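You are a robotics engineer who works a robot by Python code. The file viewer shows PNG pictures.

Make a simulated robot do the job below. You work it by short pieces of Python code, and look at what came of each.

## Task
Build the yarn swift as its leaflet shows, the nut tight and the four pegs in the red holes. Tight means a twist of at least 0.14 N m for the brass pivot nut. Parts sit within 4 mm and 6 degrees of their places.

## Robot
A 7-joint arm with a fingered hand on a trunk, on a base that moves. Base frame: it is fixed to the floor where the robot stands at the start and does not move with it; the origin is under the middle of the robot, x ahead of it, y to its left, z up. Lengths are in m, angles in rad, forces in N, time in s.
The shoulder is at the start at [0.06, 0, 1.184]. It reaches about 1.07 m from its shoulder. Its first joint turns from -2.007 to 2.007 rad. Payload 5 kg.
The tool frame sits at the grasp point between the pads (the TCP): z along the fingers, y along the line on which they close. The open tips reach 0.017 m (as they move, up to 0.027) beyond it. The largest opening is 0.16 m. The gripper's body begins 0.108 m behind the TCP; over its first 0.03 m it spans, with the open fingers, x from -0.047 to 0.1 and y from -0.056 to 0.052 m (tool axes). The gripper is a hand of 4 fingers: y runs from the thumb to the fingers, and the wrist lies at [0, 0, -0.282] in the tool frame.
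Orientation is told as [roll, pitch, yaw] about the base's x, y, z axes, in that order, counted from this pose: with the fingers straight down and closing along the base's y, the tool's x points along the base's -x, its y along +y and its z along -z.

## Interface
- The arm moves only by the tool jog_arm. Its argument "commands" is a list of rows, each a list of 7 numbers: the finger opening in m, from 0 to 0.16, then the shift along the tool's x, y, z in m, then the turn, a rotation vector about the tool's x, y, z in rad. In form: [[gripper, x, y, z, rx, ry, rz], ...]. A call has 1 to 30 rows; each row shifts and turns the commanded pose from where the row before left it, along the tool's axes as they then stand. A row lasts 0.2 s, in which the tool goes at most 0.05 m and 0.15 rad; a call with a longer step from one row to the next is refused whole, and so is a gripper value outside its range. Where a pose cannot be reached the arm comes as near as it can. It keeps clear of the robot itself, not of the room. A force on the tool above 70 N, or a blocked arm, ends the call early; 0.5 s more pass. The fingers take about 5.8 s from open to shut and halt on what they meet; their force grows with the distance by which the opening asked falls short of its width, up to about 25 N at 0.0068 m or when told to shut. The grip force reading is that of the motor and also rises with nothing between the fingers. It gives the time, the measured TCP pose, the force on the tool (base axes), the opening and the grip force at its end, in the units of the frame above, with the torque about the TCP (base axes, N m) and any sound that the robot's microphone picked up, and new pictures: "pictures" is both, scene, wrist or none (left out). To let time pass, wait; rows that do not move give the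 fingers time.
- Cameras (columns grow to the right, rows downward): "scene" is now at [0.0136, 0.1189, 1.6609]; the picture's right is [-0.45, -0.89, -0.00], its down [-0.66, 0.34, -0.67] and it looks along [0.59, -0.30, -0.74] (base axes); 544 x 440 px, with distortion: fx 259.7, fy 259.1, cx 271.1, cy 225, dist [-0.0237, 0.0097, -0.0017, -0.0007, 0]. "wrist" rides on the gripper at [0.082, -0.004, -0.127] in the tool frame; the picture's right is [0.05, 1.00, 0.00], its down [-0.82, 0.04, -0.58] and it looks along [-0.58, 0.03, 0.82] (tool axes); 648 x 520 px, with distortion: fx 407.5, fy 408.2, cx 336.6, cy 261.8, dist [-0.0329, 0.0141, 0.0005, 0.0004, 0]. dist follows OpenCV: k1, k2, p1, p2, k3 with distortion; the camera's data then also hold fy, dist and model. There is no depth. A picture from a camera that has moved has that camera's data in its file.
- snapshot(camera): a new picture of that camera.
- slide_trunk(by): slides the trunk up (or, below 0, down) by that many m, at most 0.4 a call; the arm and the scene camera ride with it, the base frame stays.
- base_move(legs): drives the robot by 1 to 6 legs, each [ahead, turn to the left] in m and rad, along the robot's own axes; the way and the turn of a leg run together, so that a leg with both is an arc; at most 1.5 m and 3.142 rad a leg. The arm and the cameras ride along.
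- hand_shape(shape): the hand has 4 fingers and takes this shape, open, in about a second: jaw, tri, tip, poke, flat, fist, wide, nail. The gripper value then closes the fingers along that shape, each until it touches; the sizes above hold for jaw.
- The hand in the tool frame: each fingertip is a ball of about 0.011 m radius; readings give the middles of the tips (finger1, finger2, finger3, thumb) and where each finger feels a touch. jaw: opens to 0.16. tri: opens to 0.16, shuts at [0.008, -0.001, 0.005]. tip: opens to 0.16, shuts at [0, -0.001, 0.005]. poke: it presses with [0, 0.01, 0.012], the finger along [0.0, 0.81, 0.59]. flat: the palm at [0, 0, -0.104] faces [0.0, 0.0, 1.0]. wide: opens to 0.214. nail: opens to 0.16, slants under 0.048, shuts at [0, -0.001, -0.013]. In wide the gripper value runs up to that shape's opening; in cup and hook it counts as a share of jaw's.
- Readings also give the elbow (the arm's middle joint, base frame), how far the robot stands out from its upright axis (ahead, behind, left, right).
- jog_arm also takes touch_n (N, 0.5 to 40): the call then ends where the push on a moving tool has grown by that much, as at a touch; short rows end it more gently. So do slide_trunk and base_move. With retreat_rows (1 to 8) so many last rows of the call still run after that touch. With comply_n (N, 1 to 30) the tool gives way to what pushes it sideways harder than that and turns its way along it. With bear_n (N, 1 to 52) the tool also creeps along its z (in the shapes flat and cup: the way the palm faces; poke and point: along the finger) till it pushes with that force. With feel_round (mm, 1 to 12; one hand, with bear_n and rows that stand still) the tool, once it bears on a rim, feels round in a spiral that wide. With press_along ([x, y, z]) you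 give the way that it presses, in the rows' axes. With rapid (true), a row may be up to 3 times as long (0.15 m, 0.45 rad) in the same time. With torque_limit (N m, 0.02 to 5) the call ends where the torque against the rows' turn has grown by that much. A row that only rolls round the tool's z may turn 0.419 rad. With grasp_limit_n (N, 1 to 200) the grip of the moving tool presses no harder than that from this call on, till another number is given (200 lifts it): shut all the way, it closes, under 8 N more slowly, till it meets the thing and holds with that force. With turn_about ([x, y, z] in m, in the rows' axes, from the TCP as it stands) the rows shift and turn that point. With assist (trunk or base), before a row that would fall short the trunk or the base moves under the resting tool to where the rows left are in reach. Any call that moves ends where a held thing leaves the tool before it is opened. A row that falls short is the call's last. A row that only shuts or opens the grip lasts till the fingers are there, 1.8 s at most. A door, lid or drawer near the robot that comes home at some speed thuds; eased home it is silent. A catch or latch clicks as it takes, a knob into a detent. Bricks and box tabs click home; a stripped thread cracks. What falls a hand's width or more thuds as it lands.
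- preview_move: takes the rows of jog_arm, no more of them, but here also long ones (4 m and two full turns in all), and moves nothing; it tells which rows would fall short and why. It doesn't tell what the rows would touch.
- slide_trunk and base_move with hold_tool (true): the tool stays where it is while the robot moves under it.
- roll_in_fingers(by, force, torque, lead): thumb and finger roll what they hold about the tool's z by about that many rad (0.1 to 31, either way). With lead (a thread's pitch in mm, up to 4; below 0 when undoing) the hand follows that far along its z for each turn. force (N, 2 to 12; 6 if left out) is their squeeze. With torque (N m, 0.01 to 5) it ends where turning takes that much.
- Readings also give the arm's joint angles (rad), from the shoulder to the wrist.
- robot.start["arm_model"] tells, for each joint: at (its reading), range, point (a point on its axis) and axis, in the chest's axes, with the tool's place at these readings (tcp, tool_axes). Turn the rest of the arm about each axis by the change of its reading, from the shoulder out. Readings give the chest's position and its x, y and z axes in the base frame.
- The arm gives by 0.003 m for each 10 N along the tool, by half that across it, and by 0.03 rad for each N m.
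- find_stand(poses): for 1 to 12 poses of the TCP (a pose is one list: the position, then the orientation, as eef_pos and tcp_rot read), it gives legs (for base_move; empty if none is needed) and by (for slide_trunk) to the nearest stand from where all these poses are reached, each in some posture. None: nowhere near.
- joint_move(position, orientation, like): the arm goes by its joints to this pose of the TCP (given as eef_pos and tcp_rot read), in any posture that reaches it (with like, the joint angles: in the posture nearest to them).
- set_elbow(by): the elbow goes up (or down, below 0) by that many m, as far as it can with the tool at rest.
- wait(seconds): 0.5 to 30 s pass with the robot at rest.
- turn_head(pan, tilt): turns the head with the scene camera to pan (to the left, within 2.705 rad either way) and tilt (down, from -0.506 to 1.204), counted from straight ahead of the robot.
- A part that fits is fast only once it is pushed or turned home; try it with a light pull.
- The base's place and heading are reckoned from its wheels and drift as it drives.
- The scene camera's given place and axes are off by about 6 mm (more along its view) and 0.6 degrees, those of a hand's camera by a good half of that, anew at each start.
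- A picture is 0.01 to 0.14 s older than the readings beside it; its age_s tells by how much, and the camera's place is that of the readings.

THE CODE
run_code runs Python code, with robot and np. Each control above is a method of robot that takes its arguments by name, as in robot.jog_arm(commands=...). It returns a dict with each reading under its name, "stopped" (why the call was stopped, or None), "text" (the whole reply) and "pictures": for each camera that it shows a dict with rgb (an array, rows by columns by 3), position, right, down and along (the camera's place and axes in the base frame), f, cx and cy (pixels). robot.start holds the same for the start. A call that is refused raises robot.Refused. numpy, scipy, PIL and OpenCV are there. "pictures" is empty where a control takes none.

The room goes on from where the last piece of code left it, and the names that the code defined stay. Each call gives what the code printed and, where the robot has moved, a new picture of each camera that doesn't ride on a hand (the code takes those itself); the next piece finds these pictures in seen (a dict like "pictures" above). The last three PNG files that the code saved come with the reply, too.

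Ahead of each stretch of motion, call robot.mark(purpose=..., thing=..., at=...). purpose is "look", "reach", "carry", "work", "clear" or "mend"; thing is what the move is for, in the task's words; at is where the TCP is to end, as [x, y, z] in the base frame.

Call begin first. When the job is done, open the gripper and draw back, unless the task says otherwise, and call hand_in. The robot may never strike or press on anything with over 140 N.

Request:
begin()

```text
The code runs in /workdir/runs/start0.
time: 0.0
eef_pos: [0.0484, -0.4715, 1.1183]
tcp_rot: [-0.001, 0.0, 0.0]
ft_force: [-0.2, 0.3, -0.6]
moment: [0.05, 0.01, 0.01]
opening: 0.1598
grasp_force: 0.1
shape: jaw
fingertips: [[0.0298, 0.0901, 0.0069], [-0.0004, 0.0896, 0.0067], [-0.0297, 0.0903, 0.0072], [-0.0005, -0.0924, 0.0041]]
joint angles: [0.908, 0.244, -0.78, 1.897, -0.159, 1.269, 2.594]
elbow: [0.113, -0.1123, 1.5538]
trunk travel left (down, up): [-0.793, 0.197]
robot x, y, heading: [0.0007, -0.0024, 0.001]
stands out: [0.302, 0.302, 0.345, 0.58]
chest position: [0.0003, -0.0001, 1.1838]
chest axes: [[1.0, 0.0, 0.0], [0.0, 1.0, 0.0001], [0.0, -0.0001, 1.0]]
head pan, tilt: [-0.473, 0.84]
at 0 s; pictures: scene
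```

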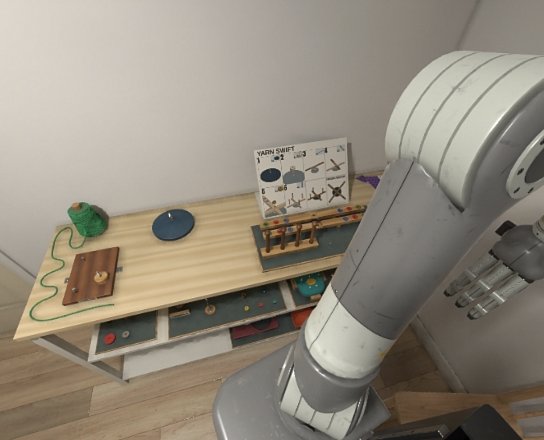

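```python
import cv2, json
from PIL import Image
print({k:(v if k not in ('pictures','text') else None) for k,v in robot.start.items()})
s=robot.snapshot(camera='scene'); w=robot.snapshot(camera='wrist')
print(s.keys())
p=s['pictures']['scene']; print({k:v for k,v in p.items() if k!='rgb'})
pw=w['pictures']['wrist']; print({k:v for k,v in pw.items() if k!='rgb'})
def save(p,name,box=None,sc=2):
    im=Image.fromarray(np.asarray(p['rgb'] if isinstance(p,dict) else p).astype(np.uint8))
    if box: im=im.crop(box)
    im=im.resize((int(im.width*sc),int(im.height*sc)),Image.LANCZOS); im.save(name)
save(p,'a.png',(0,120,400,400),3.5); save(p,'b.png',(240,125,380,285),7); save(pw,'c.png',None,1.5)
```

```text
{'stopped': None, 'text': None, 'time': 0.0, 'eef_pos': [0.0484, -0.4715, 1.1183], 'tcp_rot': [-0.001, 0.0, 0.0], 'ft_force': [-0.2, 0.3, -0.6], 'moment': [0.05, 0.01, 0.01], 'opening': 0.1598, 'grasp_force': 0.1, 'shape': 'jaw', 'fingertips': [[0.0298, 0.0901, 0.0069], [-0.0004, 0.0896, 0.0067], [-0.0297, 0.0903, 0.0072], [-0.0005, -0.0924, 0.0041]], 'joint angles': [0.908, 0.244, -0.78, 1.897, -0.159, 1.269, 2.594], 'elbow': [0.113, -0.1123, 1.5538], 'trunk travel left (down, up)': [-0.793, 0.197], 'robot x, y, heading': [0.0007, -0.0024, 0.001], 'stands out': [0.302, 0.302, 0.345, 0.58], 'chest position': [0.0003, -0.0001, 1.1838], 'chest axes': [[1.0, 0.0, 0.0], [0.0, 1.0, 0.0001], [0.0, -0.0001, 1.0]], 'head pan, tilt': [-0.473, 0.84], 'pictures': None, 'arm_model': {'at': [0.90809, 0.24382, -0.78034, 1.897, -0.15865, 1.26816, 2.59373], 'range': [[-1.95477, 1.95477], [-0.31416, 2.70526], [-2.56563, 2.56563], [0.03491, 2.56563], [-2.86234, 2.86234], [-2.86234, 2.86234], [-3.00197, 3.00197]], 'point': [[0.06, 0.0001, -0.0999], [0.06, 0.0001, 0.0001], [0.0772, -0.022,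 0.1127], [0.1123, -0.1121, 0.3687], [0.0947, -0.2403, 0.3434], [0.049, -0.4713, 0.2168], [0.049, -0.4713, 0.1468]], 'axis': [[0.0, -0.0001, -1.0], [0.7884, 0.6152, -0.0001], [0.1485, -0.1903, 0.9704], [0.9803, -0.101, -0.1698], [-0.171, -0.8641, -0.4734], [0.7391, -0.4511, -0.5002], [-0.0002, -0.0003, -1.0]], 'slides': [False, False, False, False, False, False, False], 'tcp': [0.0489, -0.4714, -0.0649], 'tool_axes': [[-1.0, 0.0, 0.0002], [0.0, 1.0, -0.0002], [-0.0002, -0.0003, -1.0]]}}
dict_keys(['stopped', 'text', 'taken', 'pictures'])
{'position': array([0.0136, 0.1189, 1.6609]), 'right': array([-4.549e-01, -8.905e-01, -1.000e-04]), 'down': array([-0.6628,  0.3386, -0.6679]), 'along': array([ 0.5948, -0.3038, -0.7442]), 'f': 259.7, 'cx': 271.1, 'cy': 225.0, 'fy': 259.1, 'dist': array([-0.0237,  0.0097, -0.0017, -0.0007,  0.    ]), 'model': 'radial', 'age_s': 0.106}
{'position': array([-0.0333, -0.4757,  1.2454]), 'right': array([-5.180e-02,  9.987e-01, -3.000e-04]), 'down': array([0.8154, 0.0424, 0.5773]), 'along': array([ 0.5765,  0.0297, -0.8165]), 'f': 407.5, 'cx': 336.6, 'cy': 261.8, 'fy': 408.2, 'dist': array([-0.0329,  0.0141,  0.0005,  0.0004,  0.    ]), 'model': 'radial', 'age_s': 0.115}
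at 0 s; pictures: a.png, b.png, c.png
```

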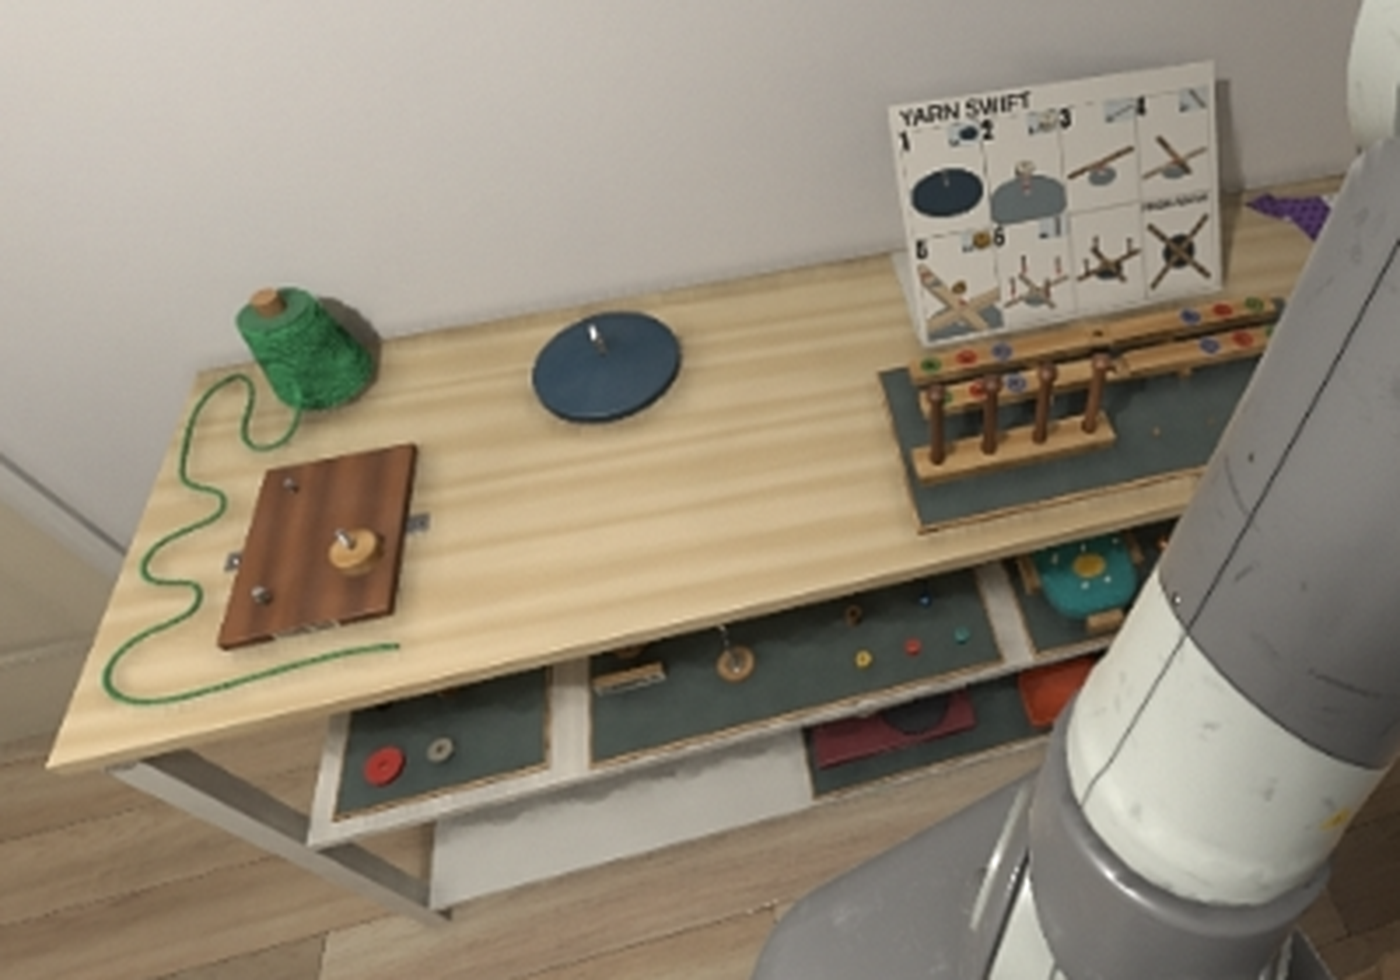

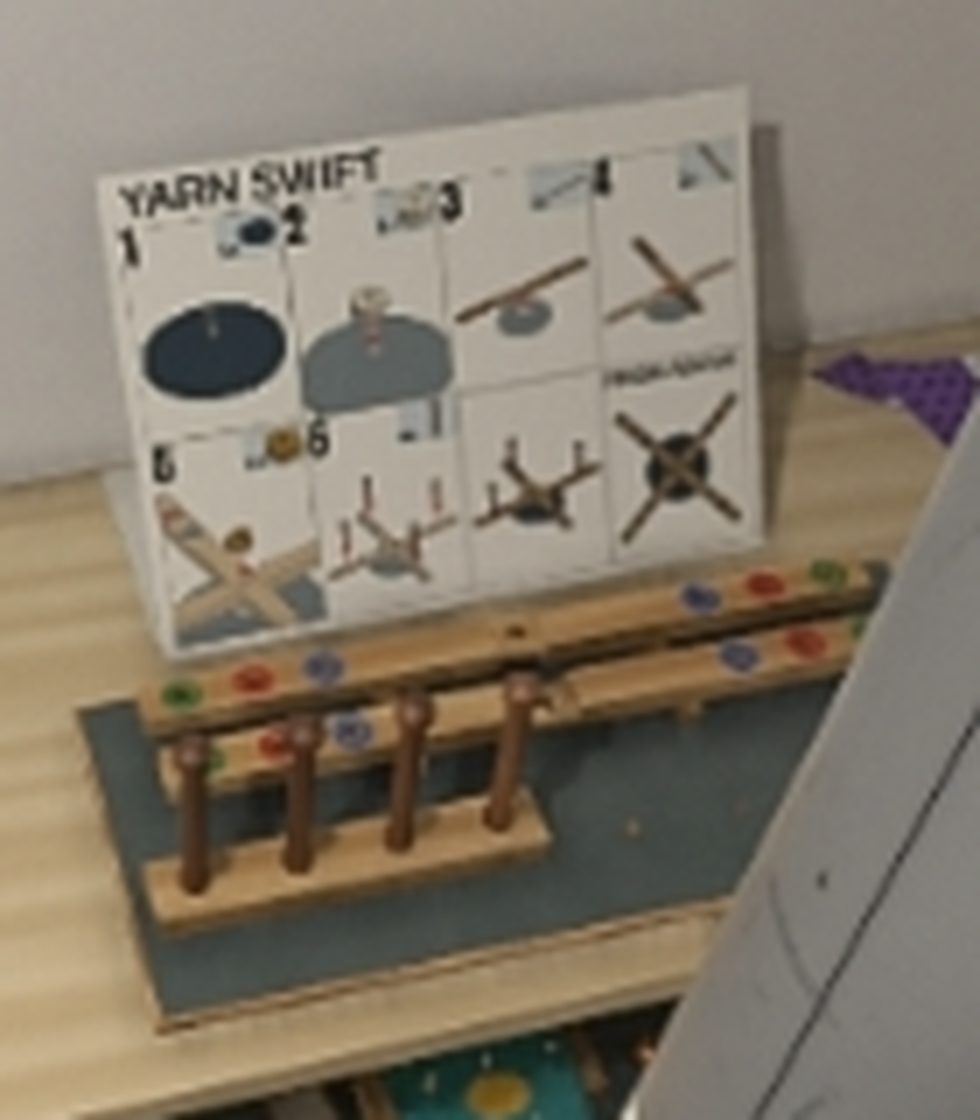

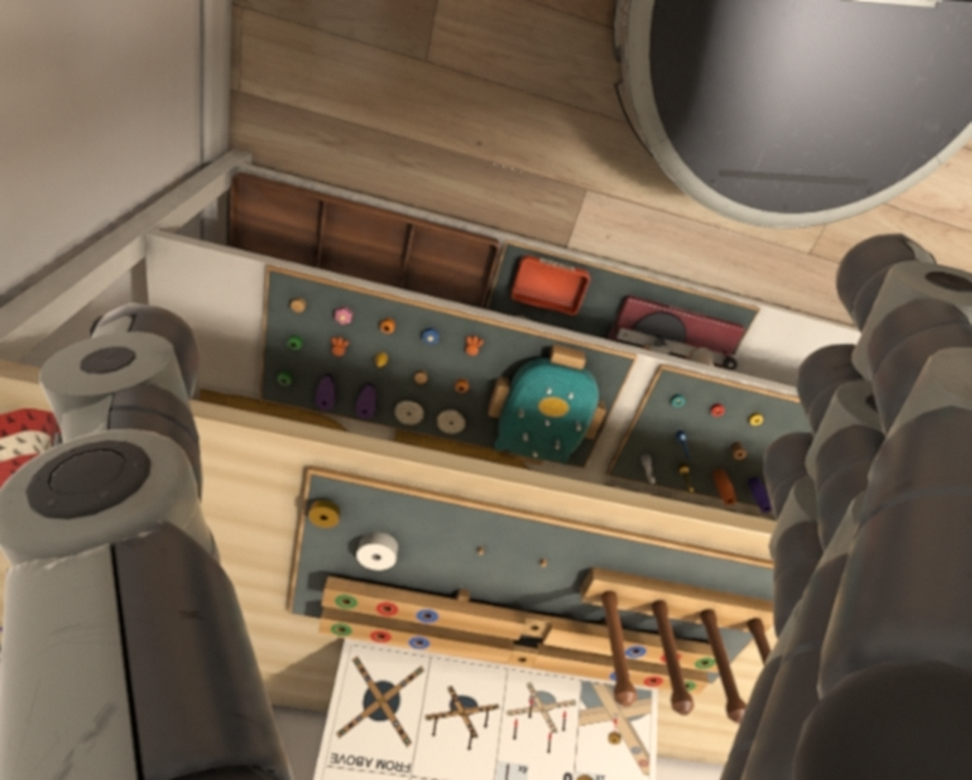

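```python
def avg(cam,n=8):
    ps=[robot.snapshot(camera=cam)['pictures'][cam] for _ in range(n)]
    q=dict(ps[-1]); q['rgb']=np.mean([np.asarray(x['rgb'],float) for x in ps],0).round().astype(np.uint8); return q
S0=avg('scene'); W0=avg('wrist')
def saver(p,name,box=None,sc=2):
    im=Image.fromarray(np.asarray(p['rgb']).astype(np.uint8))
    if box: im=im.crop(box)
    im=im.resize((int(im.width*sc),int(im.height*sc)),Image.LANCZOS).rotate(180); im.save(name)
saver(W0,'a.png',(180,290,530,520),4)
save(S0,'b.png',(245,130,360,225),10)
save(W0,'c.png',(180,290,530,520),4)
```

```text
at 0 s; pictures: a.png, b.png, c.png
```

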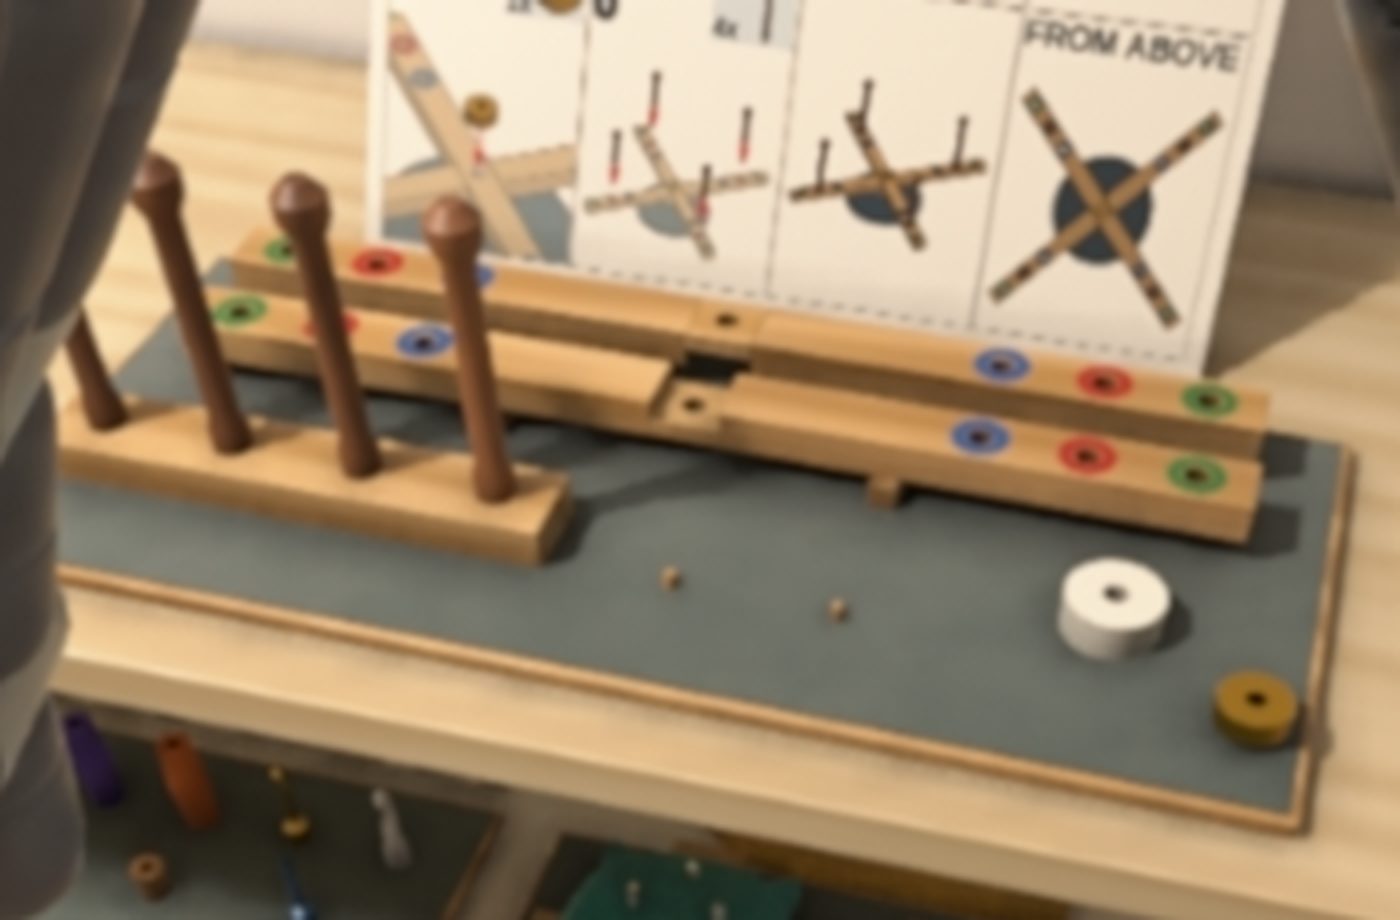

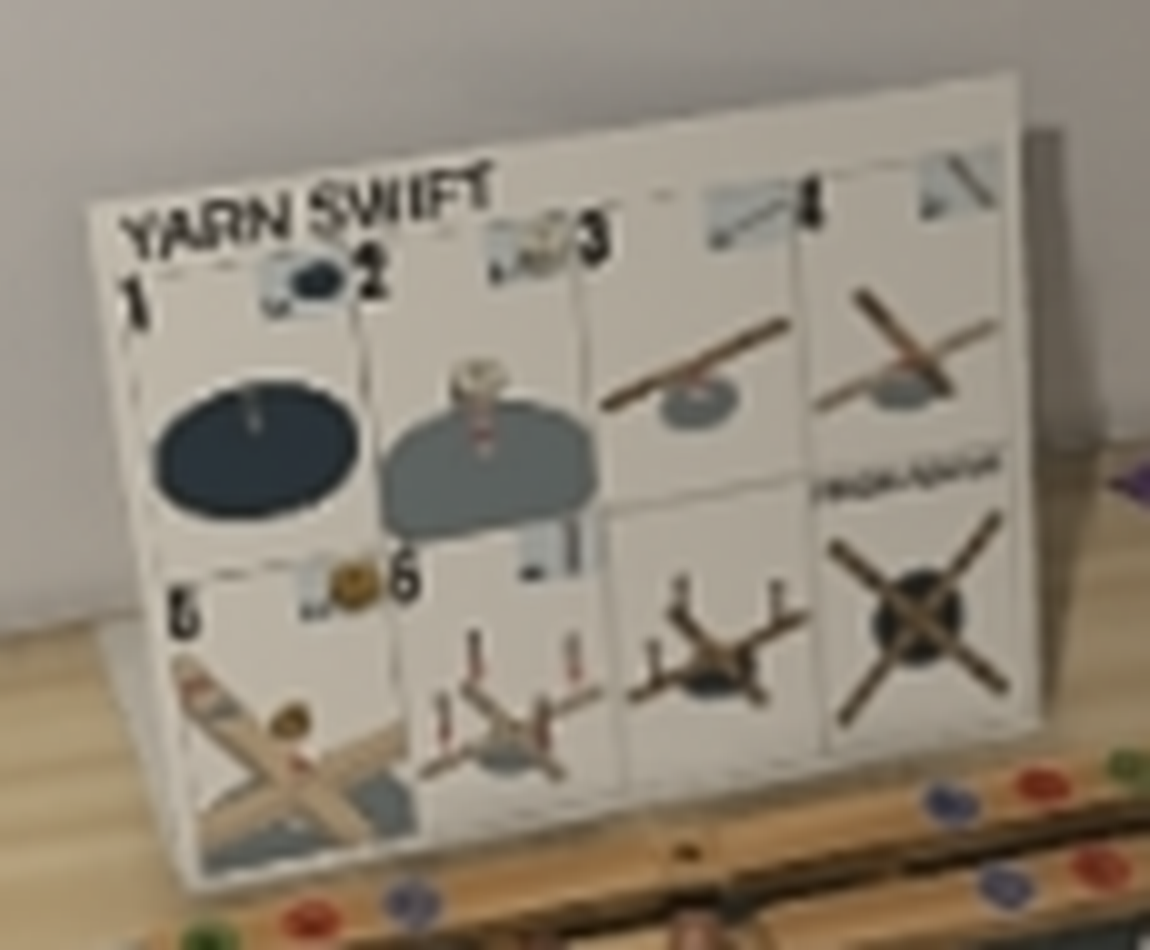

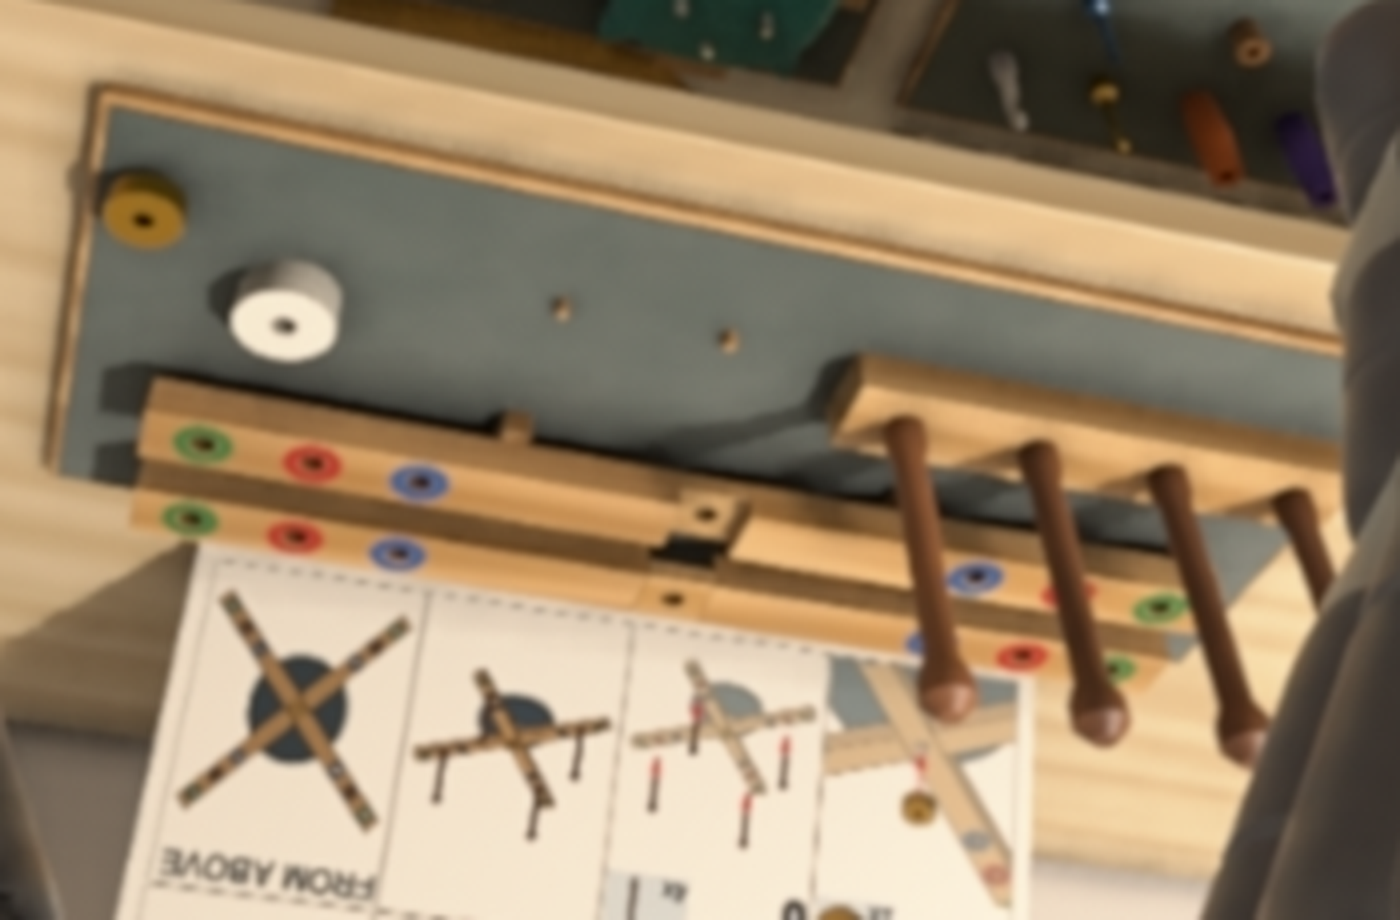

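```python
from scipy.spatial.transform import Rotation as Rot
from scipy.optimize import least_squares
np.set_printoptions(precision=4,suppress=True)
def Kof(p): return np.array([[p['f'],0,p['cx']],[0,p['fy'],p['cy']],[0,0,1.]])
def Rof(p):
    M=np.array([p['right'],p['down'],p['along']]).T
    u,_,vt=np.linalg.svd(M); return u@vt
def ray(p,uv):
    x=cv2.undistortPoints(np.array([[uv]],float),Kof(p),np.array(p['dist'],float))[0,0]
    d=Rof(p)@np.array([x[0],x[1],1]); return np.array(p['position'],float),d/np.linalg.norm(d)
def proj(p,X):
    X=np.atleast_2d(np.array(X,float)); Xc=(X-p['position'])@Rof(p)
    return cv2.projectPoints(Xc,np.zeros(3),np.zeros(3),Kof(p),np.array(p['dist'],float))[0][:,0]
def onz(p,uv,z):
    o,d=ray(p,uv); return o+d*(z-o[2])/d[2]
def tri(obs):
    A=np.zeros((3,3));b=np.zeros(3);rs=[ray(p,uv) for p,uv in obs]
    for o,d in rs:
        M=np.eye(3)-np.outer(d,d);A+=M;b+=M@o
    X=np.linalg.solve(A,b)
    return X,[round(float(np.linalg.norm(np.cross(X-o,d))),4) for o,d in rs]
def cp(box,sc,x,y): return (box[0]+(x+.5)/sc-.5, box[1]+(y+.5)/sc-.5)
sb=lambda x,y:cp((240,125),7,x,y); wb=lambda x,y:cp((180,290),4,x,y)
F={'far blueR':((700,598),(397,553)),'far redR':((765,585),(295,537)),'far greenR':((829,573),(190,519)),'far mid':((515,632),(673,599)),
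'near blueR':((739,656),(419,482)),'near redR':((805,643),(312,464)),'far redL':((253,680),(1022,656)),'near blueL':((351,732),(975,577)),
'pin1':((633,827),(729,341)),'pin2':((745,805),(562,310)),'peg4top':((522,690),(947,695)),'peg3top':((414,711),(1100,716)),'peg4bot':((497,822),(905,432)),'peg3bot':((400,842),(1039,456)),
'leafBR':((765,545),(198,545)),'leafBL':((170,658),(1034,682))}
for k,(a,b) in F.items(): print(k,*tri([(S0,sb(*a)),(W0,wb(*b))]))
```

```text
far blueR [ 0.6205 -0.5423  0.8293] [0.0025, 0.0025]
far redR [ 0.6096 -0.5864  0.8306] [0.0021, 0.0021]
far greenR [ 0.5989 -0.6309  0.8308] [0.0019, 0.0019]
far mid [ 0.6502 -0.4184  0.8288] [0.0028, 0.0028]
near blueR [ 0.5661 -0.5313  0.8306] [0.0024, 0.0024]
near redR [ 0.5557 -0.5754  0.8311] [0.0023, 0.0023]
far redL [ 0.6906 -0.2503  0.8282] [0.0032, 0.0032]
near blueL [ 0.6261 -0.2839  0.8278] [0.0037, 0.0037]
pin1 [ 0.4982 -0.4055  0.8065] [0.0024, 0.0024]
pin2 [ 0.4798 -0.4743  0.8088] [0.0025, 0.0025]
peg4top [ 0.5312 -0.3298  0.9349] [0.0032, 0.0032]
peg3top [ 0.5459 -0.2703  0.9336] [0.0032, 0.0032]
peg4bot [ 0.5312 -0.3289  0.8215] [0.0044, 0.0044]
peg3bot [ 0.5441 -0.2701  0.8221] [0.0043, 0.0043]
leafBR [ 0.6647 -0.6396  0.7996] [0.0037, 0.0037]
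leafBL [ 0.7563 -0.2248  0.802 ] [0.0057, 0.0057]
at 0 s; pictures: none, as the robot has not moved
```

```python
from PIL import ImageDraw
def topview(p,z,xr,yr,res,name,grid=0.1):
    xs=np.arange(xr[1],xr[0],-res); ys=np.arange(yr[1],yr[0],-res)
    X,Y=np.meshgrid(xs,ys,indexing='ij'); P=np.c_[X.ravel(),Y.ravel(),np.full(X.size,z)]
    uv=proj(p,P).reshape(X.shape+(2,)).astype(np.float32)
    im=cv2.remap(np.asarray(p['rgb']).astype(np.uint8),uv[...,0],uv[...,1],cv2.INTER_CUBIC)
    I=Image.fromarray(im);d=ImageDraw.Draw(I,'RGBA')
    if grid:
        for x in np.arange(np.ceil(xr[0]/grid)*grid,xr[1],grid):
            r=(xr[1]-x)/res; d.line([(0,r),(I.width,r)],fill=(0,255,255,70)); d.text((2,r),'%.3f'%x,fill=(255,0,0))
        for y in np.arange(np.ceil(yr[0]/grid)*grid,yr[1],grid):
            c=(yr[1]-y)/res; d.line([(c,0),(c,I.height)],fill=(0,255,255,70)); d.text((c,2),'%.3f'%y,fill=(255,0,0))
    I.save(name); return im
topview(S0,0.80,(0.2,1.2),(-1.0,0.8),0.00125,'a.png')
topview(W0,0.80,(0.2,1.0),(-1.1,0.0),0.001,'b.png')
save(S0,'c.png',(140,195,210,250),14)
```

```text
at 0 s; pictures: a.png, b.png, c.png
```

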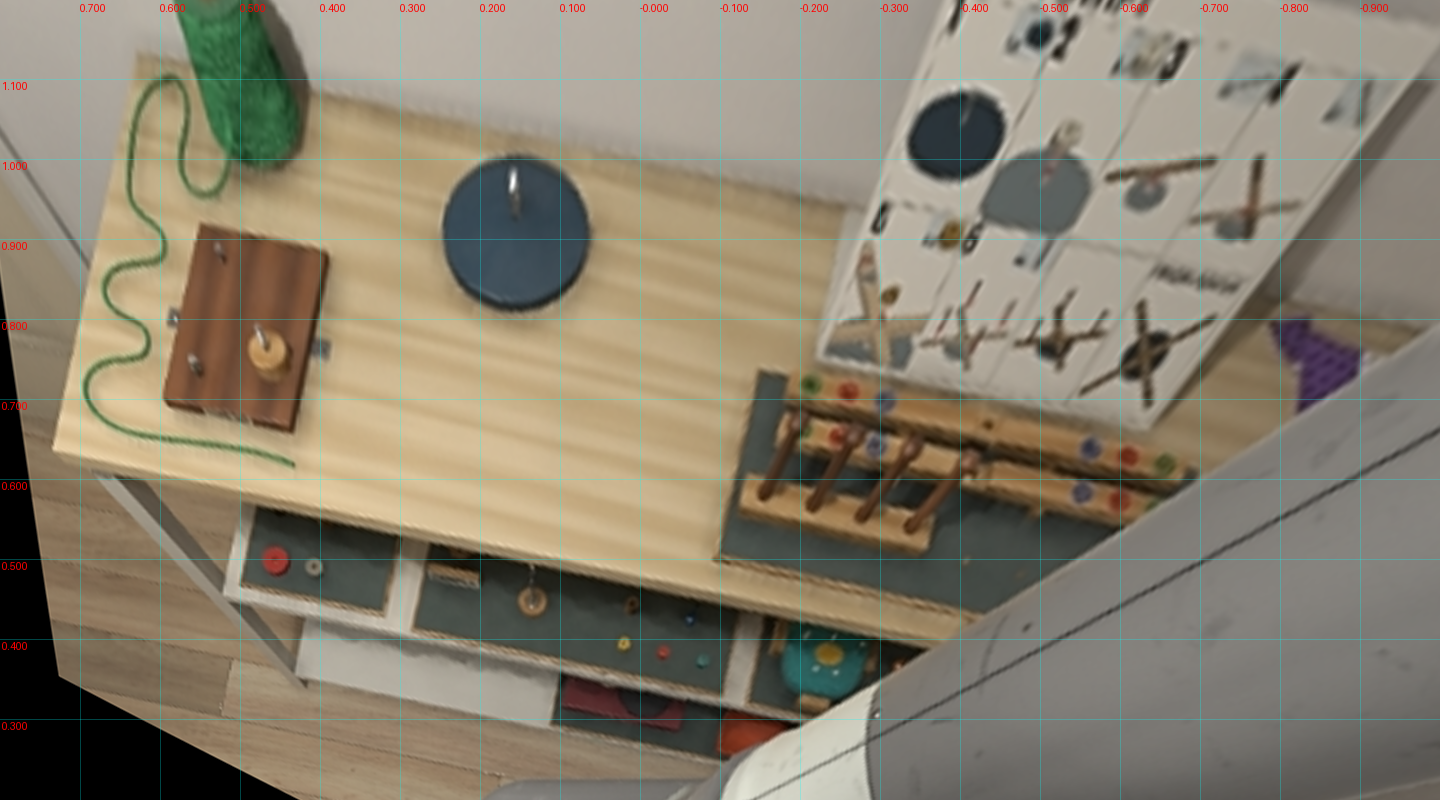

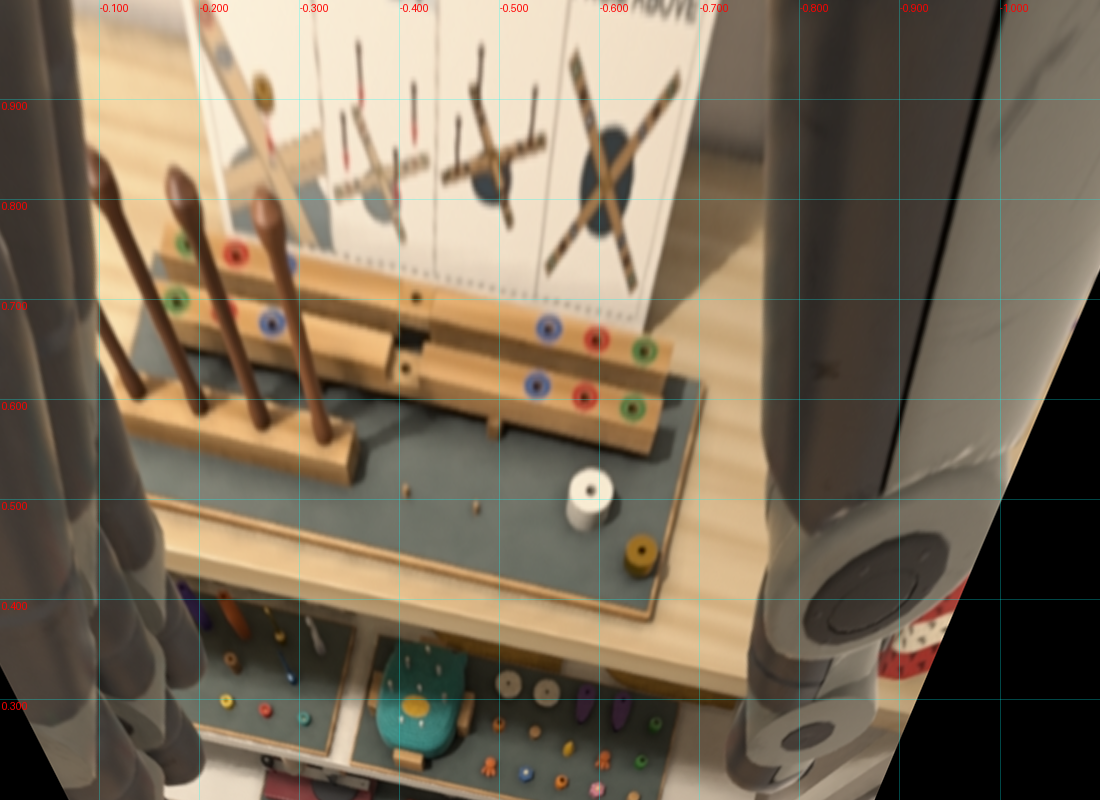

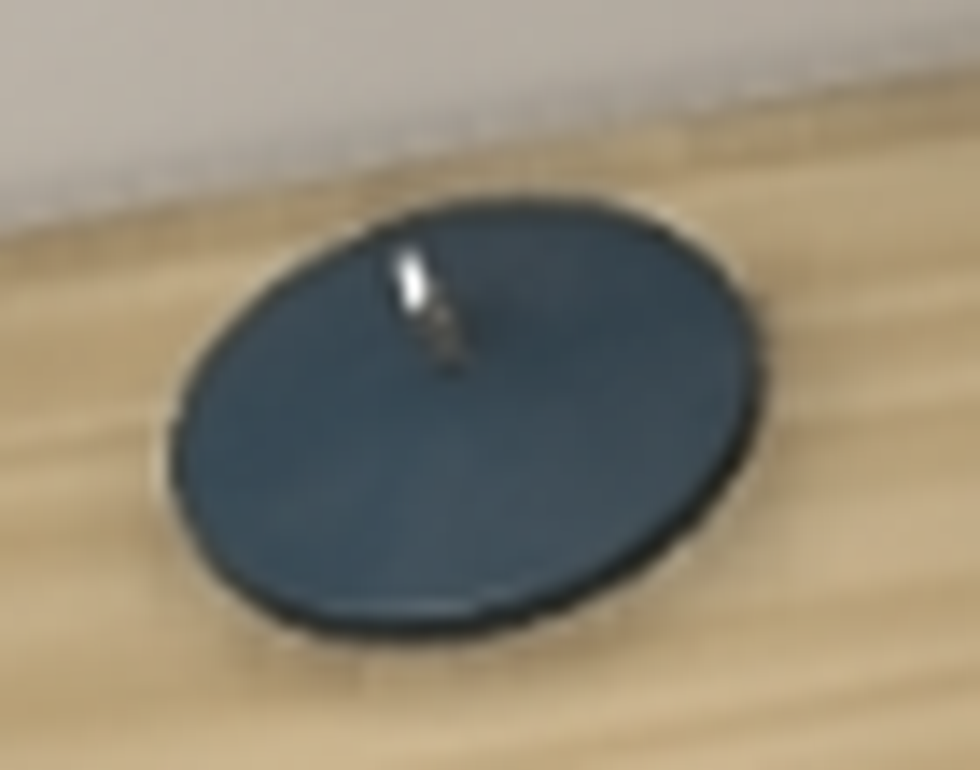

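```python
import time
save(S0,'a.png',(0,180,150,380),6)
save(S0,'b.png',None,2.5)
topview(S0,0.0,(-0.4,1.6),(-1.0,1.6),0.002,'c.png',0.2)
th=np.arctan2(0.6906-0.6096,-0.2503+0.5864); print(th,np.degrees(th))
print(robot.find_stand(poses=[[0.9,0.155,0.85,0,0,0],[0.44,-0.64,0.81,0,0,0],[0.65,-0.42,0.82,0,0,1.33]]))
```

```text
0.23649002178508244 13.549880145242119
{'stopped': None, 'text': 'legs: [[0.0, -0.464], [0.1677, 0.0], [0.0, 0.464]]\nby: 0.0', 'legs': [[0.0, -0.464], [0.1677, 0.0], [0.0, 0.464]], 'by': 0.0, 'pictures': {}}
at 0 s; pictures: scene, a.png, b.png, c.png
```

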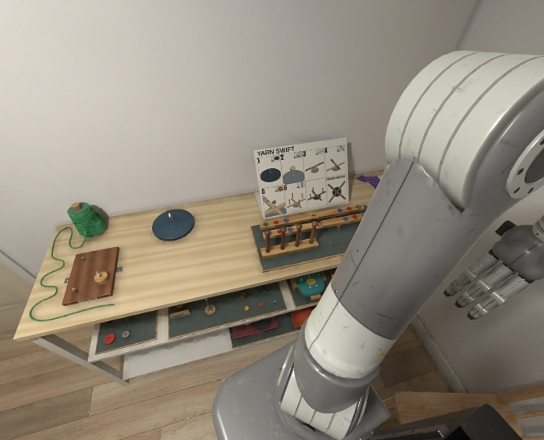

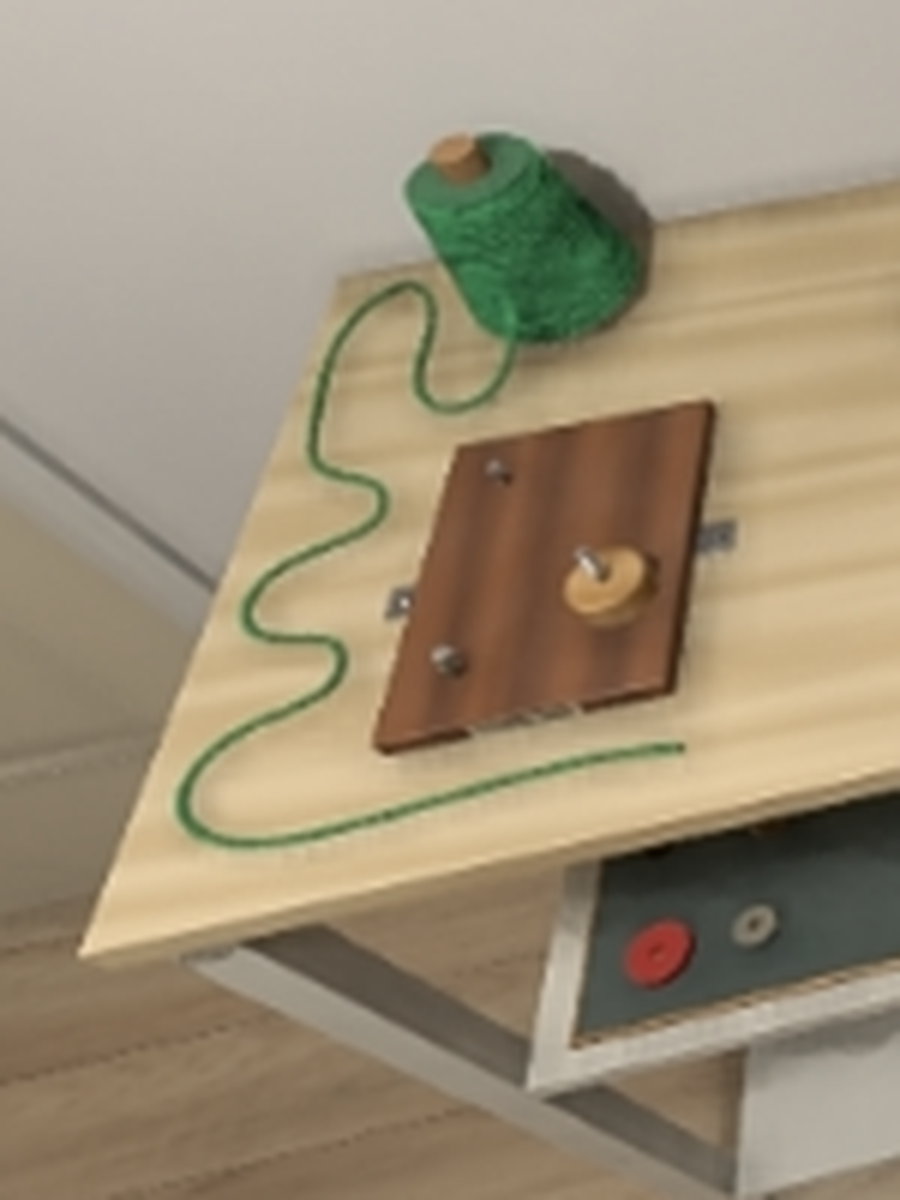

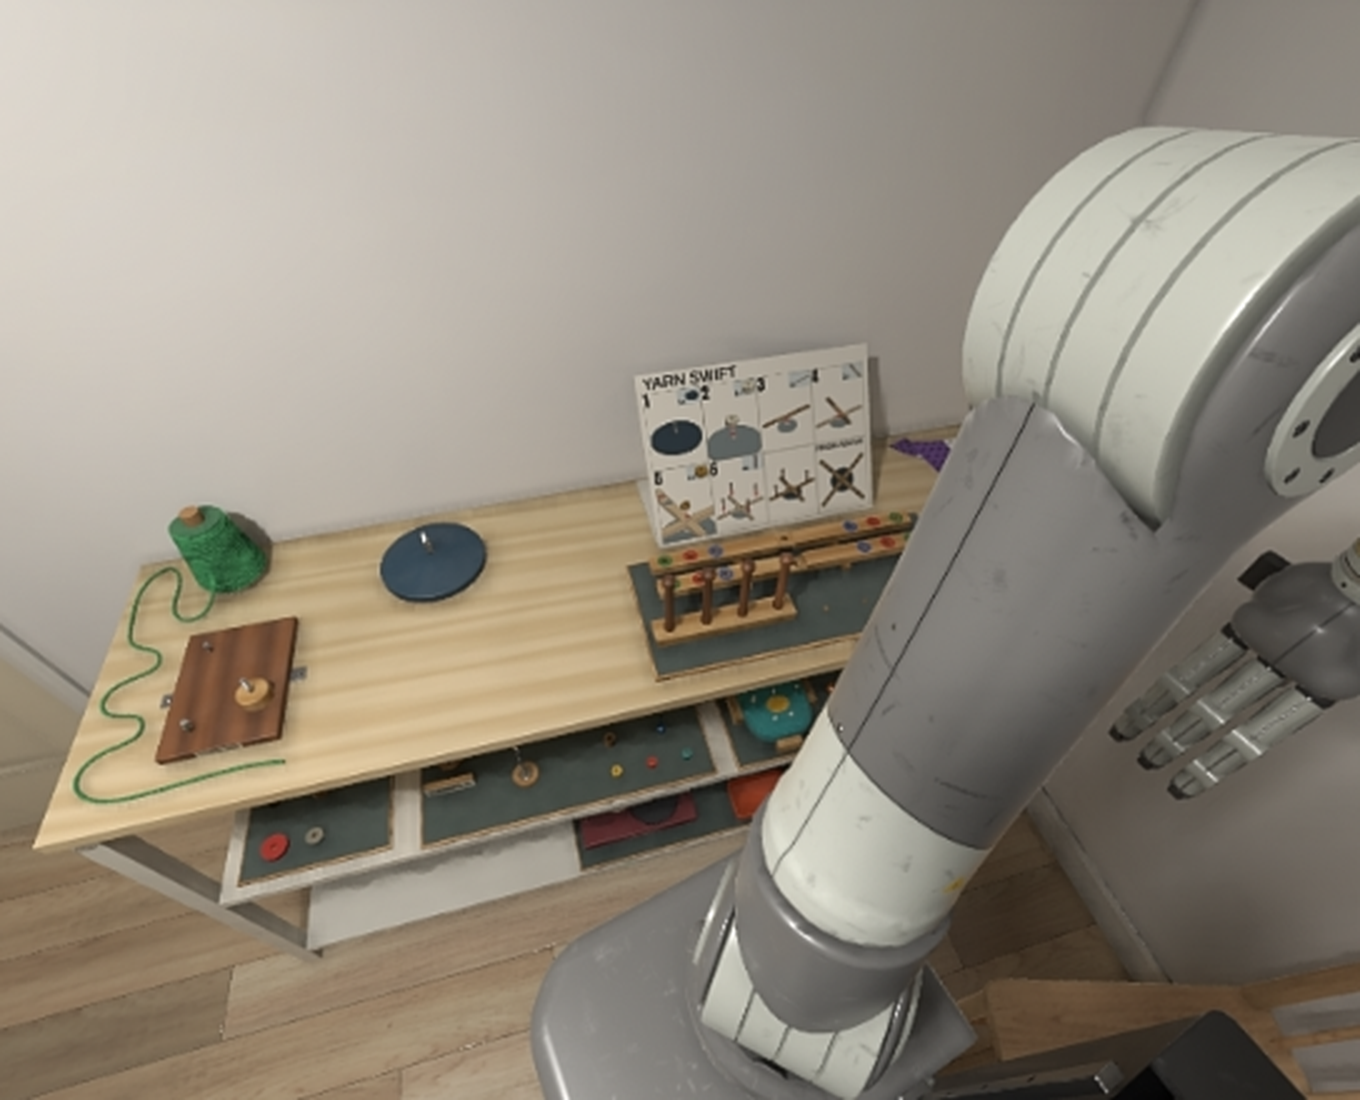

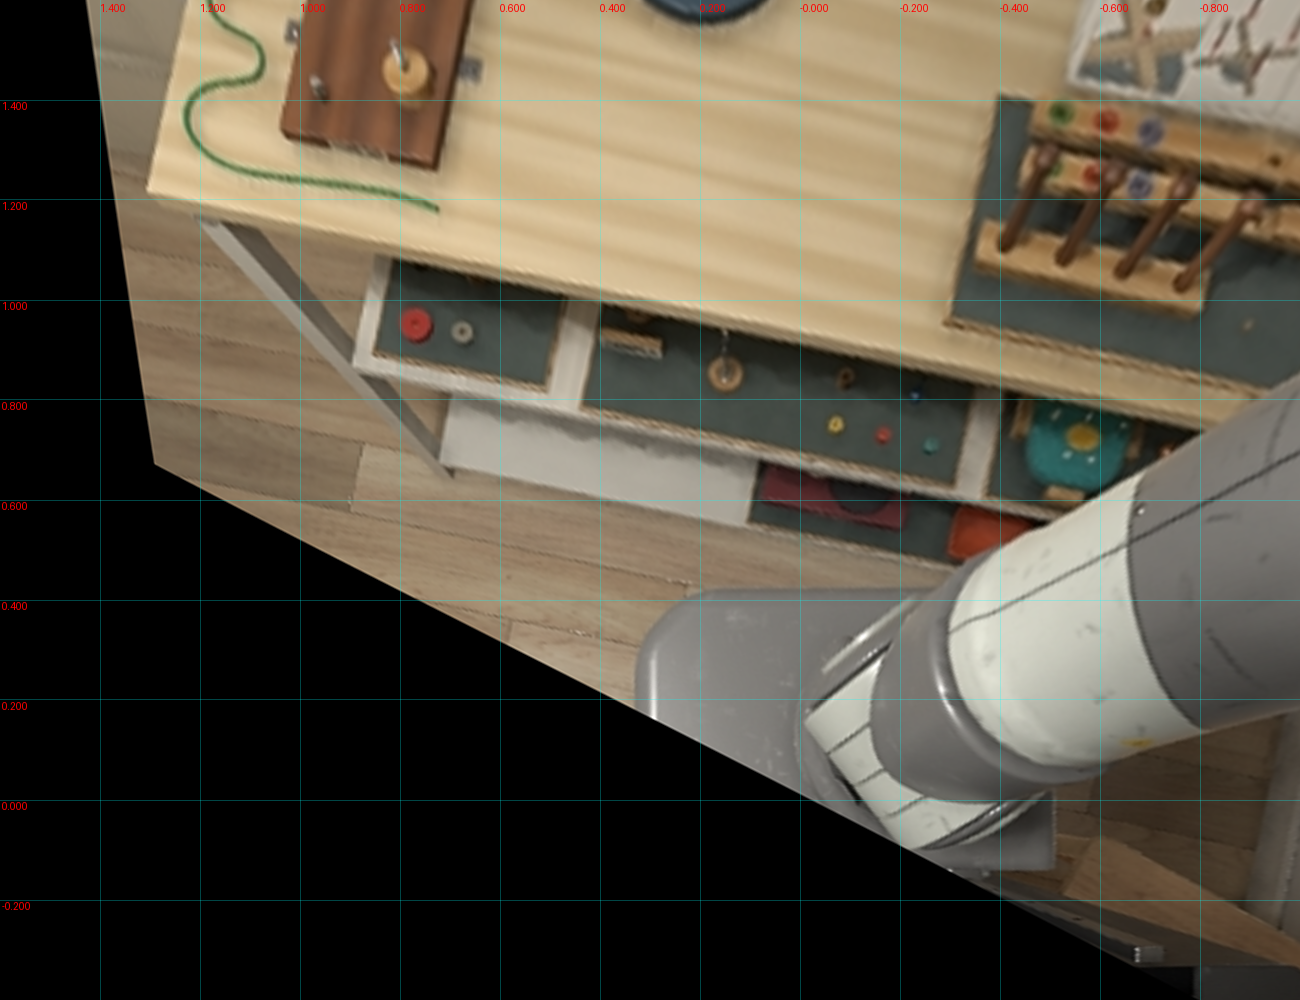

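```python
AM=robot.start['arm_model']; q0=np.array(AM['at']); QR=np.array(AM['range']); AP=np.array(AM['point']); AX=np.array(AM['axis']); AX/=np.linalg.norm(AX,axis=1)[:,None]
R0=np.diag([-1.,1,-1])
def Rt(rpy): return Rot.from_euler('xyz',rpy).as_matrix()@R0
def fk(q):
    R=np.eye(3);t=np.zeros(3);pts=[]
    for i in range(7):
        pts.append(R@AP[i]+t)
        Ri=Rot.from_rotvec(AX[i]*(q[i]-q0[i])).as_matrix(); t=t+R@(AP[i]-Ri@AP[i]); R=R@Ri
    return R@np.array(AM['tcp'])+t, R@np.array(AM['tool_axes']).T, np.array(pts)
def ik(P,R,qs,chest):
    def f(q):
        p,r,pts=fk(q); w=pts[5]-pts[1]; side=np.cross(w,[0,0,1]); side/=np.linalg.norm(side)
        return np.r_[(p+chest-P)*10,Rot.from_matrix(r@R.T).as_rotvec()*3,0.01*(q-qs),0.1*(pts[3]-pts[1])@side]
    s=least_squares(f,qs); return s.x,np.abs(s.fun[:6]).max()
ch=np.array([0.11,0,1.184])
q=q0.copy(); Pp=np.array([0.158,-0.47,1.118]); yp=0
for nm,P,y in [('base',(0.9,0.155,0.86),1.334),('mid',(0.74,0.1,0.86),1.334),('spacer',(0.485,-0.585,0.82),1.334),('arm',(0.6,-0.41,0.82),1.334),('armhi',(0.6,-0.41,1.0),1.334),('peg',(0.57,-0.15,0.92),1.334),('pf',(0.6,0.2,0.95),1.334)]:
    P=np.array(P)
    for t in np.linspace(0,1,10): q,e=ik(Pp+(P-Pp)*t,Rt([0,0,yp+(y-yp)*t]),q,ch)
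    Pp,yp=P,y; print(nm,q,round(e,4),fk(q)[2][3]+ch)
for z in (0.812,0.815): 
    B=onz(S0,cp((140,195),14,452,368),z); print(B,[ (h,(proj(S0,B+[0,0,h])[0]-[140,195]+.5)*14) for h in (0.05,0.06,0.07)])
```

```text
base [-0.2015  1.2169  0.0195  0.8148 -0.3867  1.3084  3.2293] 0.0001 [0.5388 0.0762 1.2811]
mid [-0.1726  0.7973  0.0014  1.6772 -0.2032  0.7754  3.3516] 0.0 [0.4699 0.0524 1.4261]
spacer [ 1.0778  1.0406  0.0016  1.2962 -0.2504  0.9388  2.0541] 0.0 [ 0.3374 -0.3115  1.3457]
arm [ 0.7604  0.9006 -0.0016  1.6012 -0.1904  0.7434  2.4225] 0.0 [ 0.4074 -0.2258  1.3934]
armhi [ 0.7606  0.6046 -0.0014  1.5921 -0.2987  1.1068  2.3162] 0.0 [ 0.3528 -0.1739  1.4799]
peg [ 0.365   0.4216  0.0068  2.1901 -0.1629  0.6145  2.8668] 0.0 [ 0.3516 -0.069   1.5209]
pf [-0.4239  0.4411  0.0133  2.0369 -0.2097  0.7714  3.6211] 0.0 [0.3529 0.0832 1.517 ]
[0.9159 0.156  0.812 ] [(0.05, array([406.4684, 258.664 ])), (0.06, array([396.9009, 235.8178])), (0.07, array([387.2076, 212.6652]))]
[0.9127 0.1559 0.815 ] [(0.05, array([406.2998, 258.2615])), (0.06, array([396.696 , 235.3284])), (0.07, array([386.9653, 212.0865]))]
at 0 s; pictures: none, as the robot has not moved
```

```python
LOG=[]; PICS={}
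def st(r,quiet=False):
    global cur
    cur=r; LOG.append({k:v for k,v in r.items() if k!='pictures'})
    if not quiet: print(r['text'])
    return r
robot.mark(purpose='reach',thing='base of the yarn swift',at=[0.148,-0.4715,1.118])
r=st(robot.base_move(legs=[[0.10,0]]))
def shot(name,n=6):
    p=avg('wrist',n); p['P']=np.array(cur['eef_pos']); p['R']=Rt(cur['tcp_rot']); p['tips']=np.array(cur['fingertips']); PICS[name]=p; return p
W1=shot('W1'); S1=avg('scene')
saver(W1,'a.png',None,2)
```

```text
time: 1.6
eef_pos: [0.1498, -0.4714, 1.1182]
tcp_rot: [-0.001, 0.0, 0.0]
ft_force: [-0.4, -0.5, -0.7]
moment: [-0.02, -0.01, -0.03]
opening: 0.1598
grasp_force: 0.2
shape: jaw
fingertips: [[0.0298, 0.0901, 0.0069], [-0.0004, 0.0896, 0.0067], [-0.0297, 0.0903, 0.0072], [-0.0005, -0.0924, 0.0041]]
joint angles: [0.908, 0.244, -0.78, 1.897, -0.159, 1.269, 2.594]
elbow: [0.215, -0.1137, 1.5514]
trunk travel left (down, up): [-0.793, 0.197]
robot x, y, heading: [0.1023, -0.0011, -0.001]
stands out: [0.302, 0.302, 0.345, 0.58]
chest position: [0.1014, 0.0009, 1.1844]
chest axes: [[1.0, -0.0007, 0.0005], [0.0007, 1.0, 0.0001], [-0.0005, -0.0001, 1.0]]
head pan, tilt: [-0.473, 0.84]
at 2 s; pictures: scene, a.png
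```

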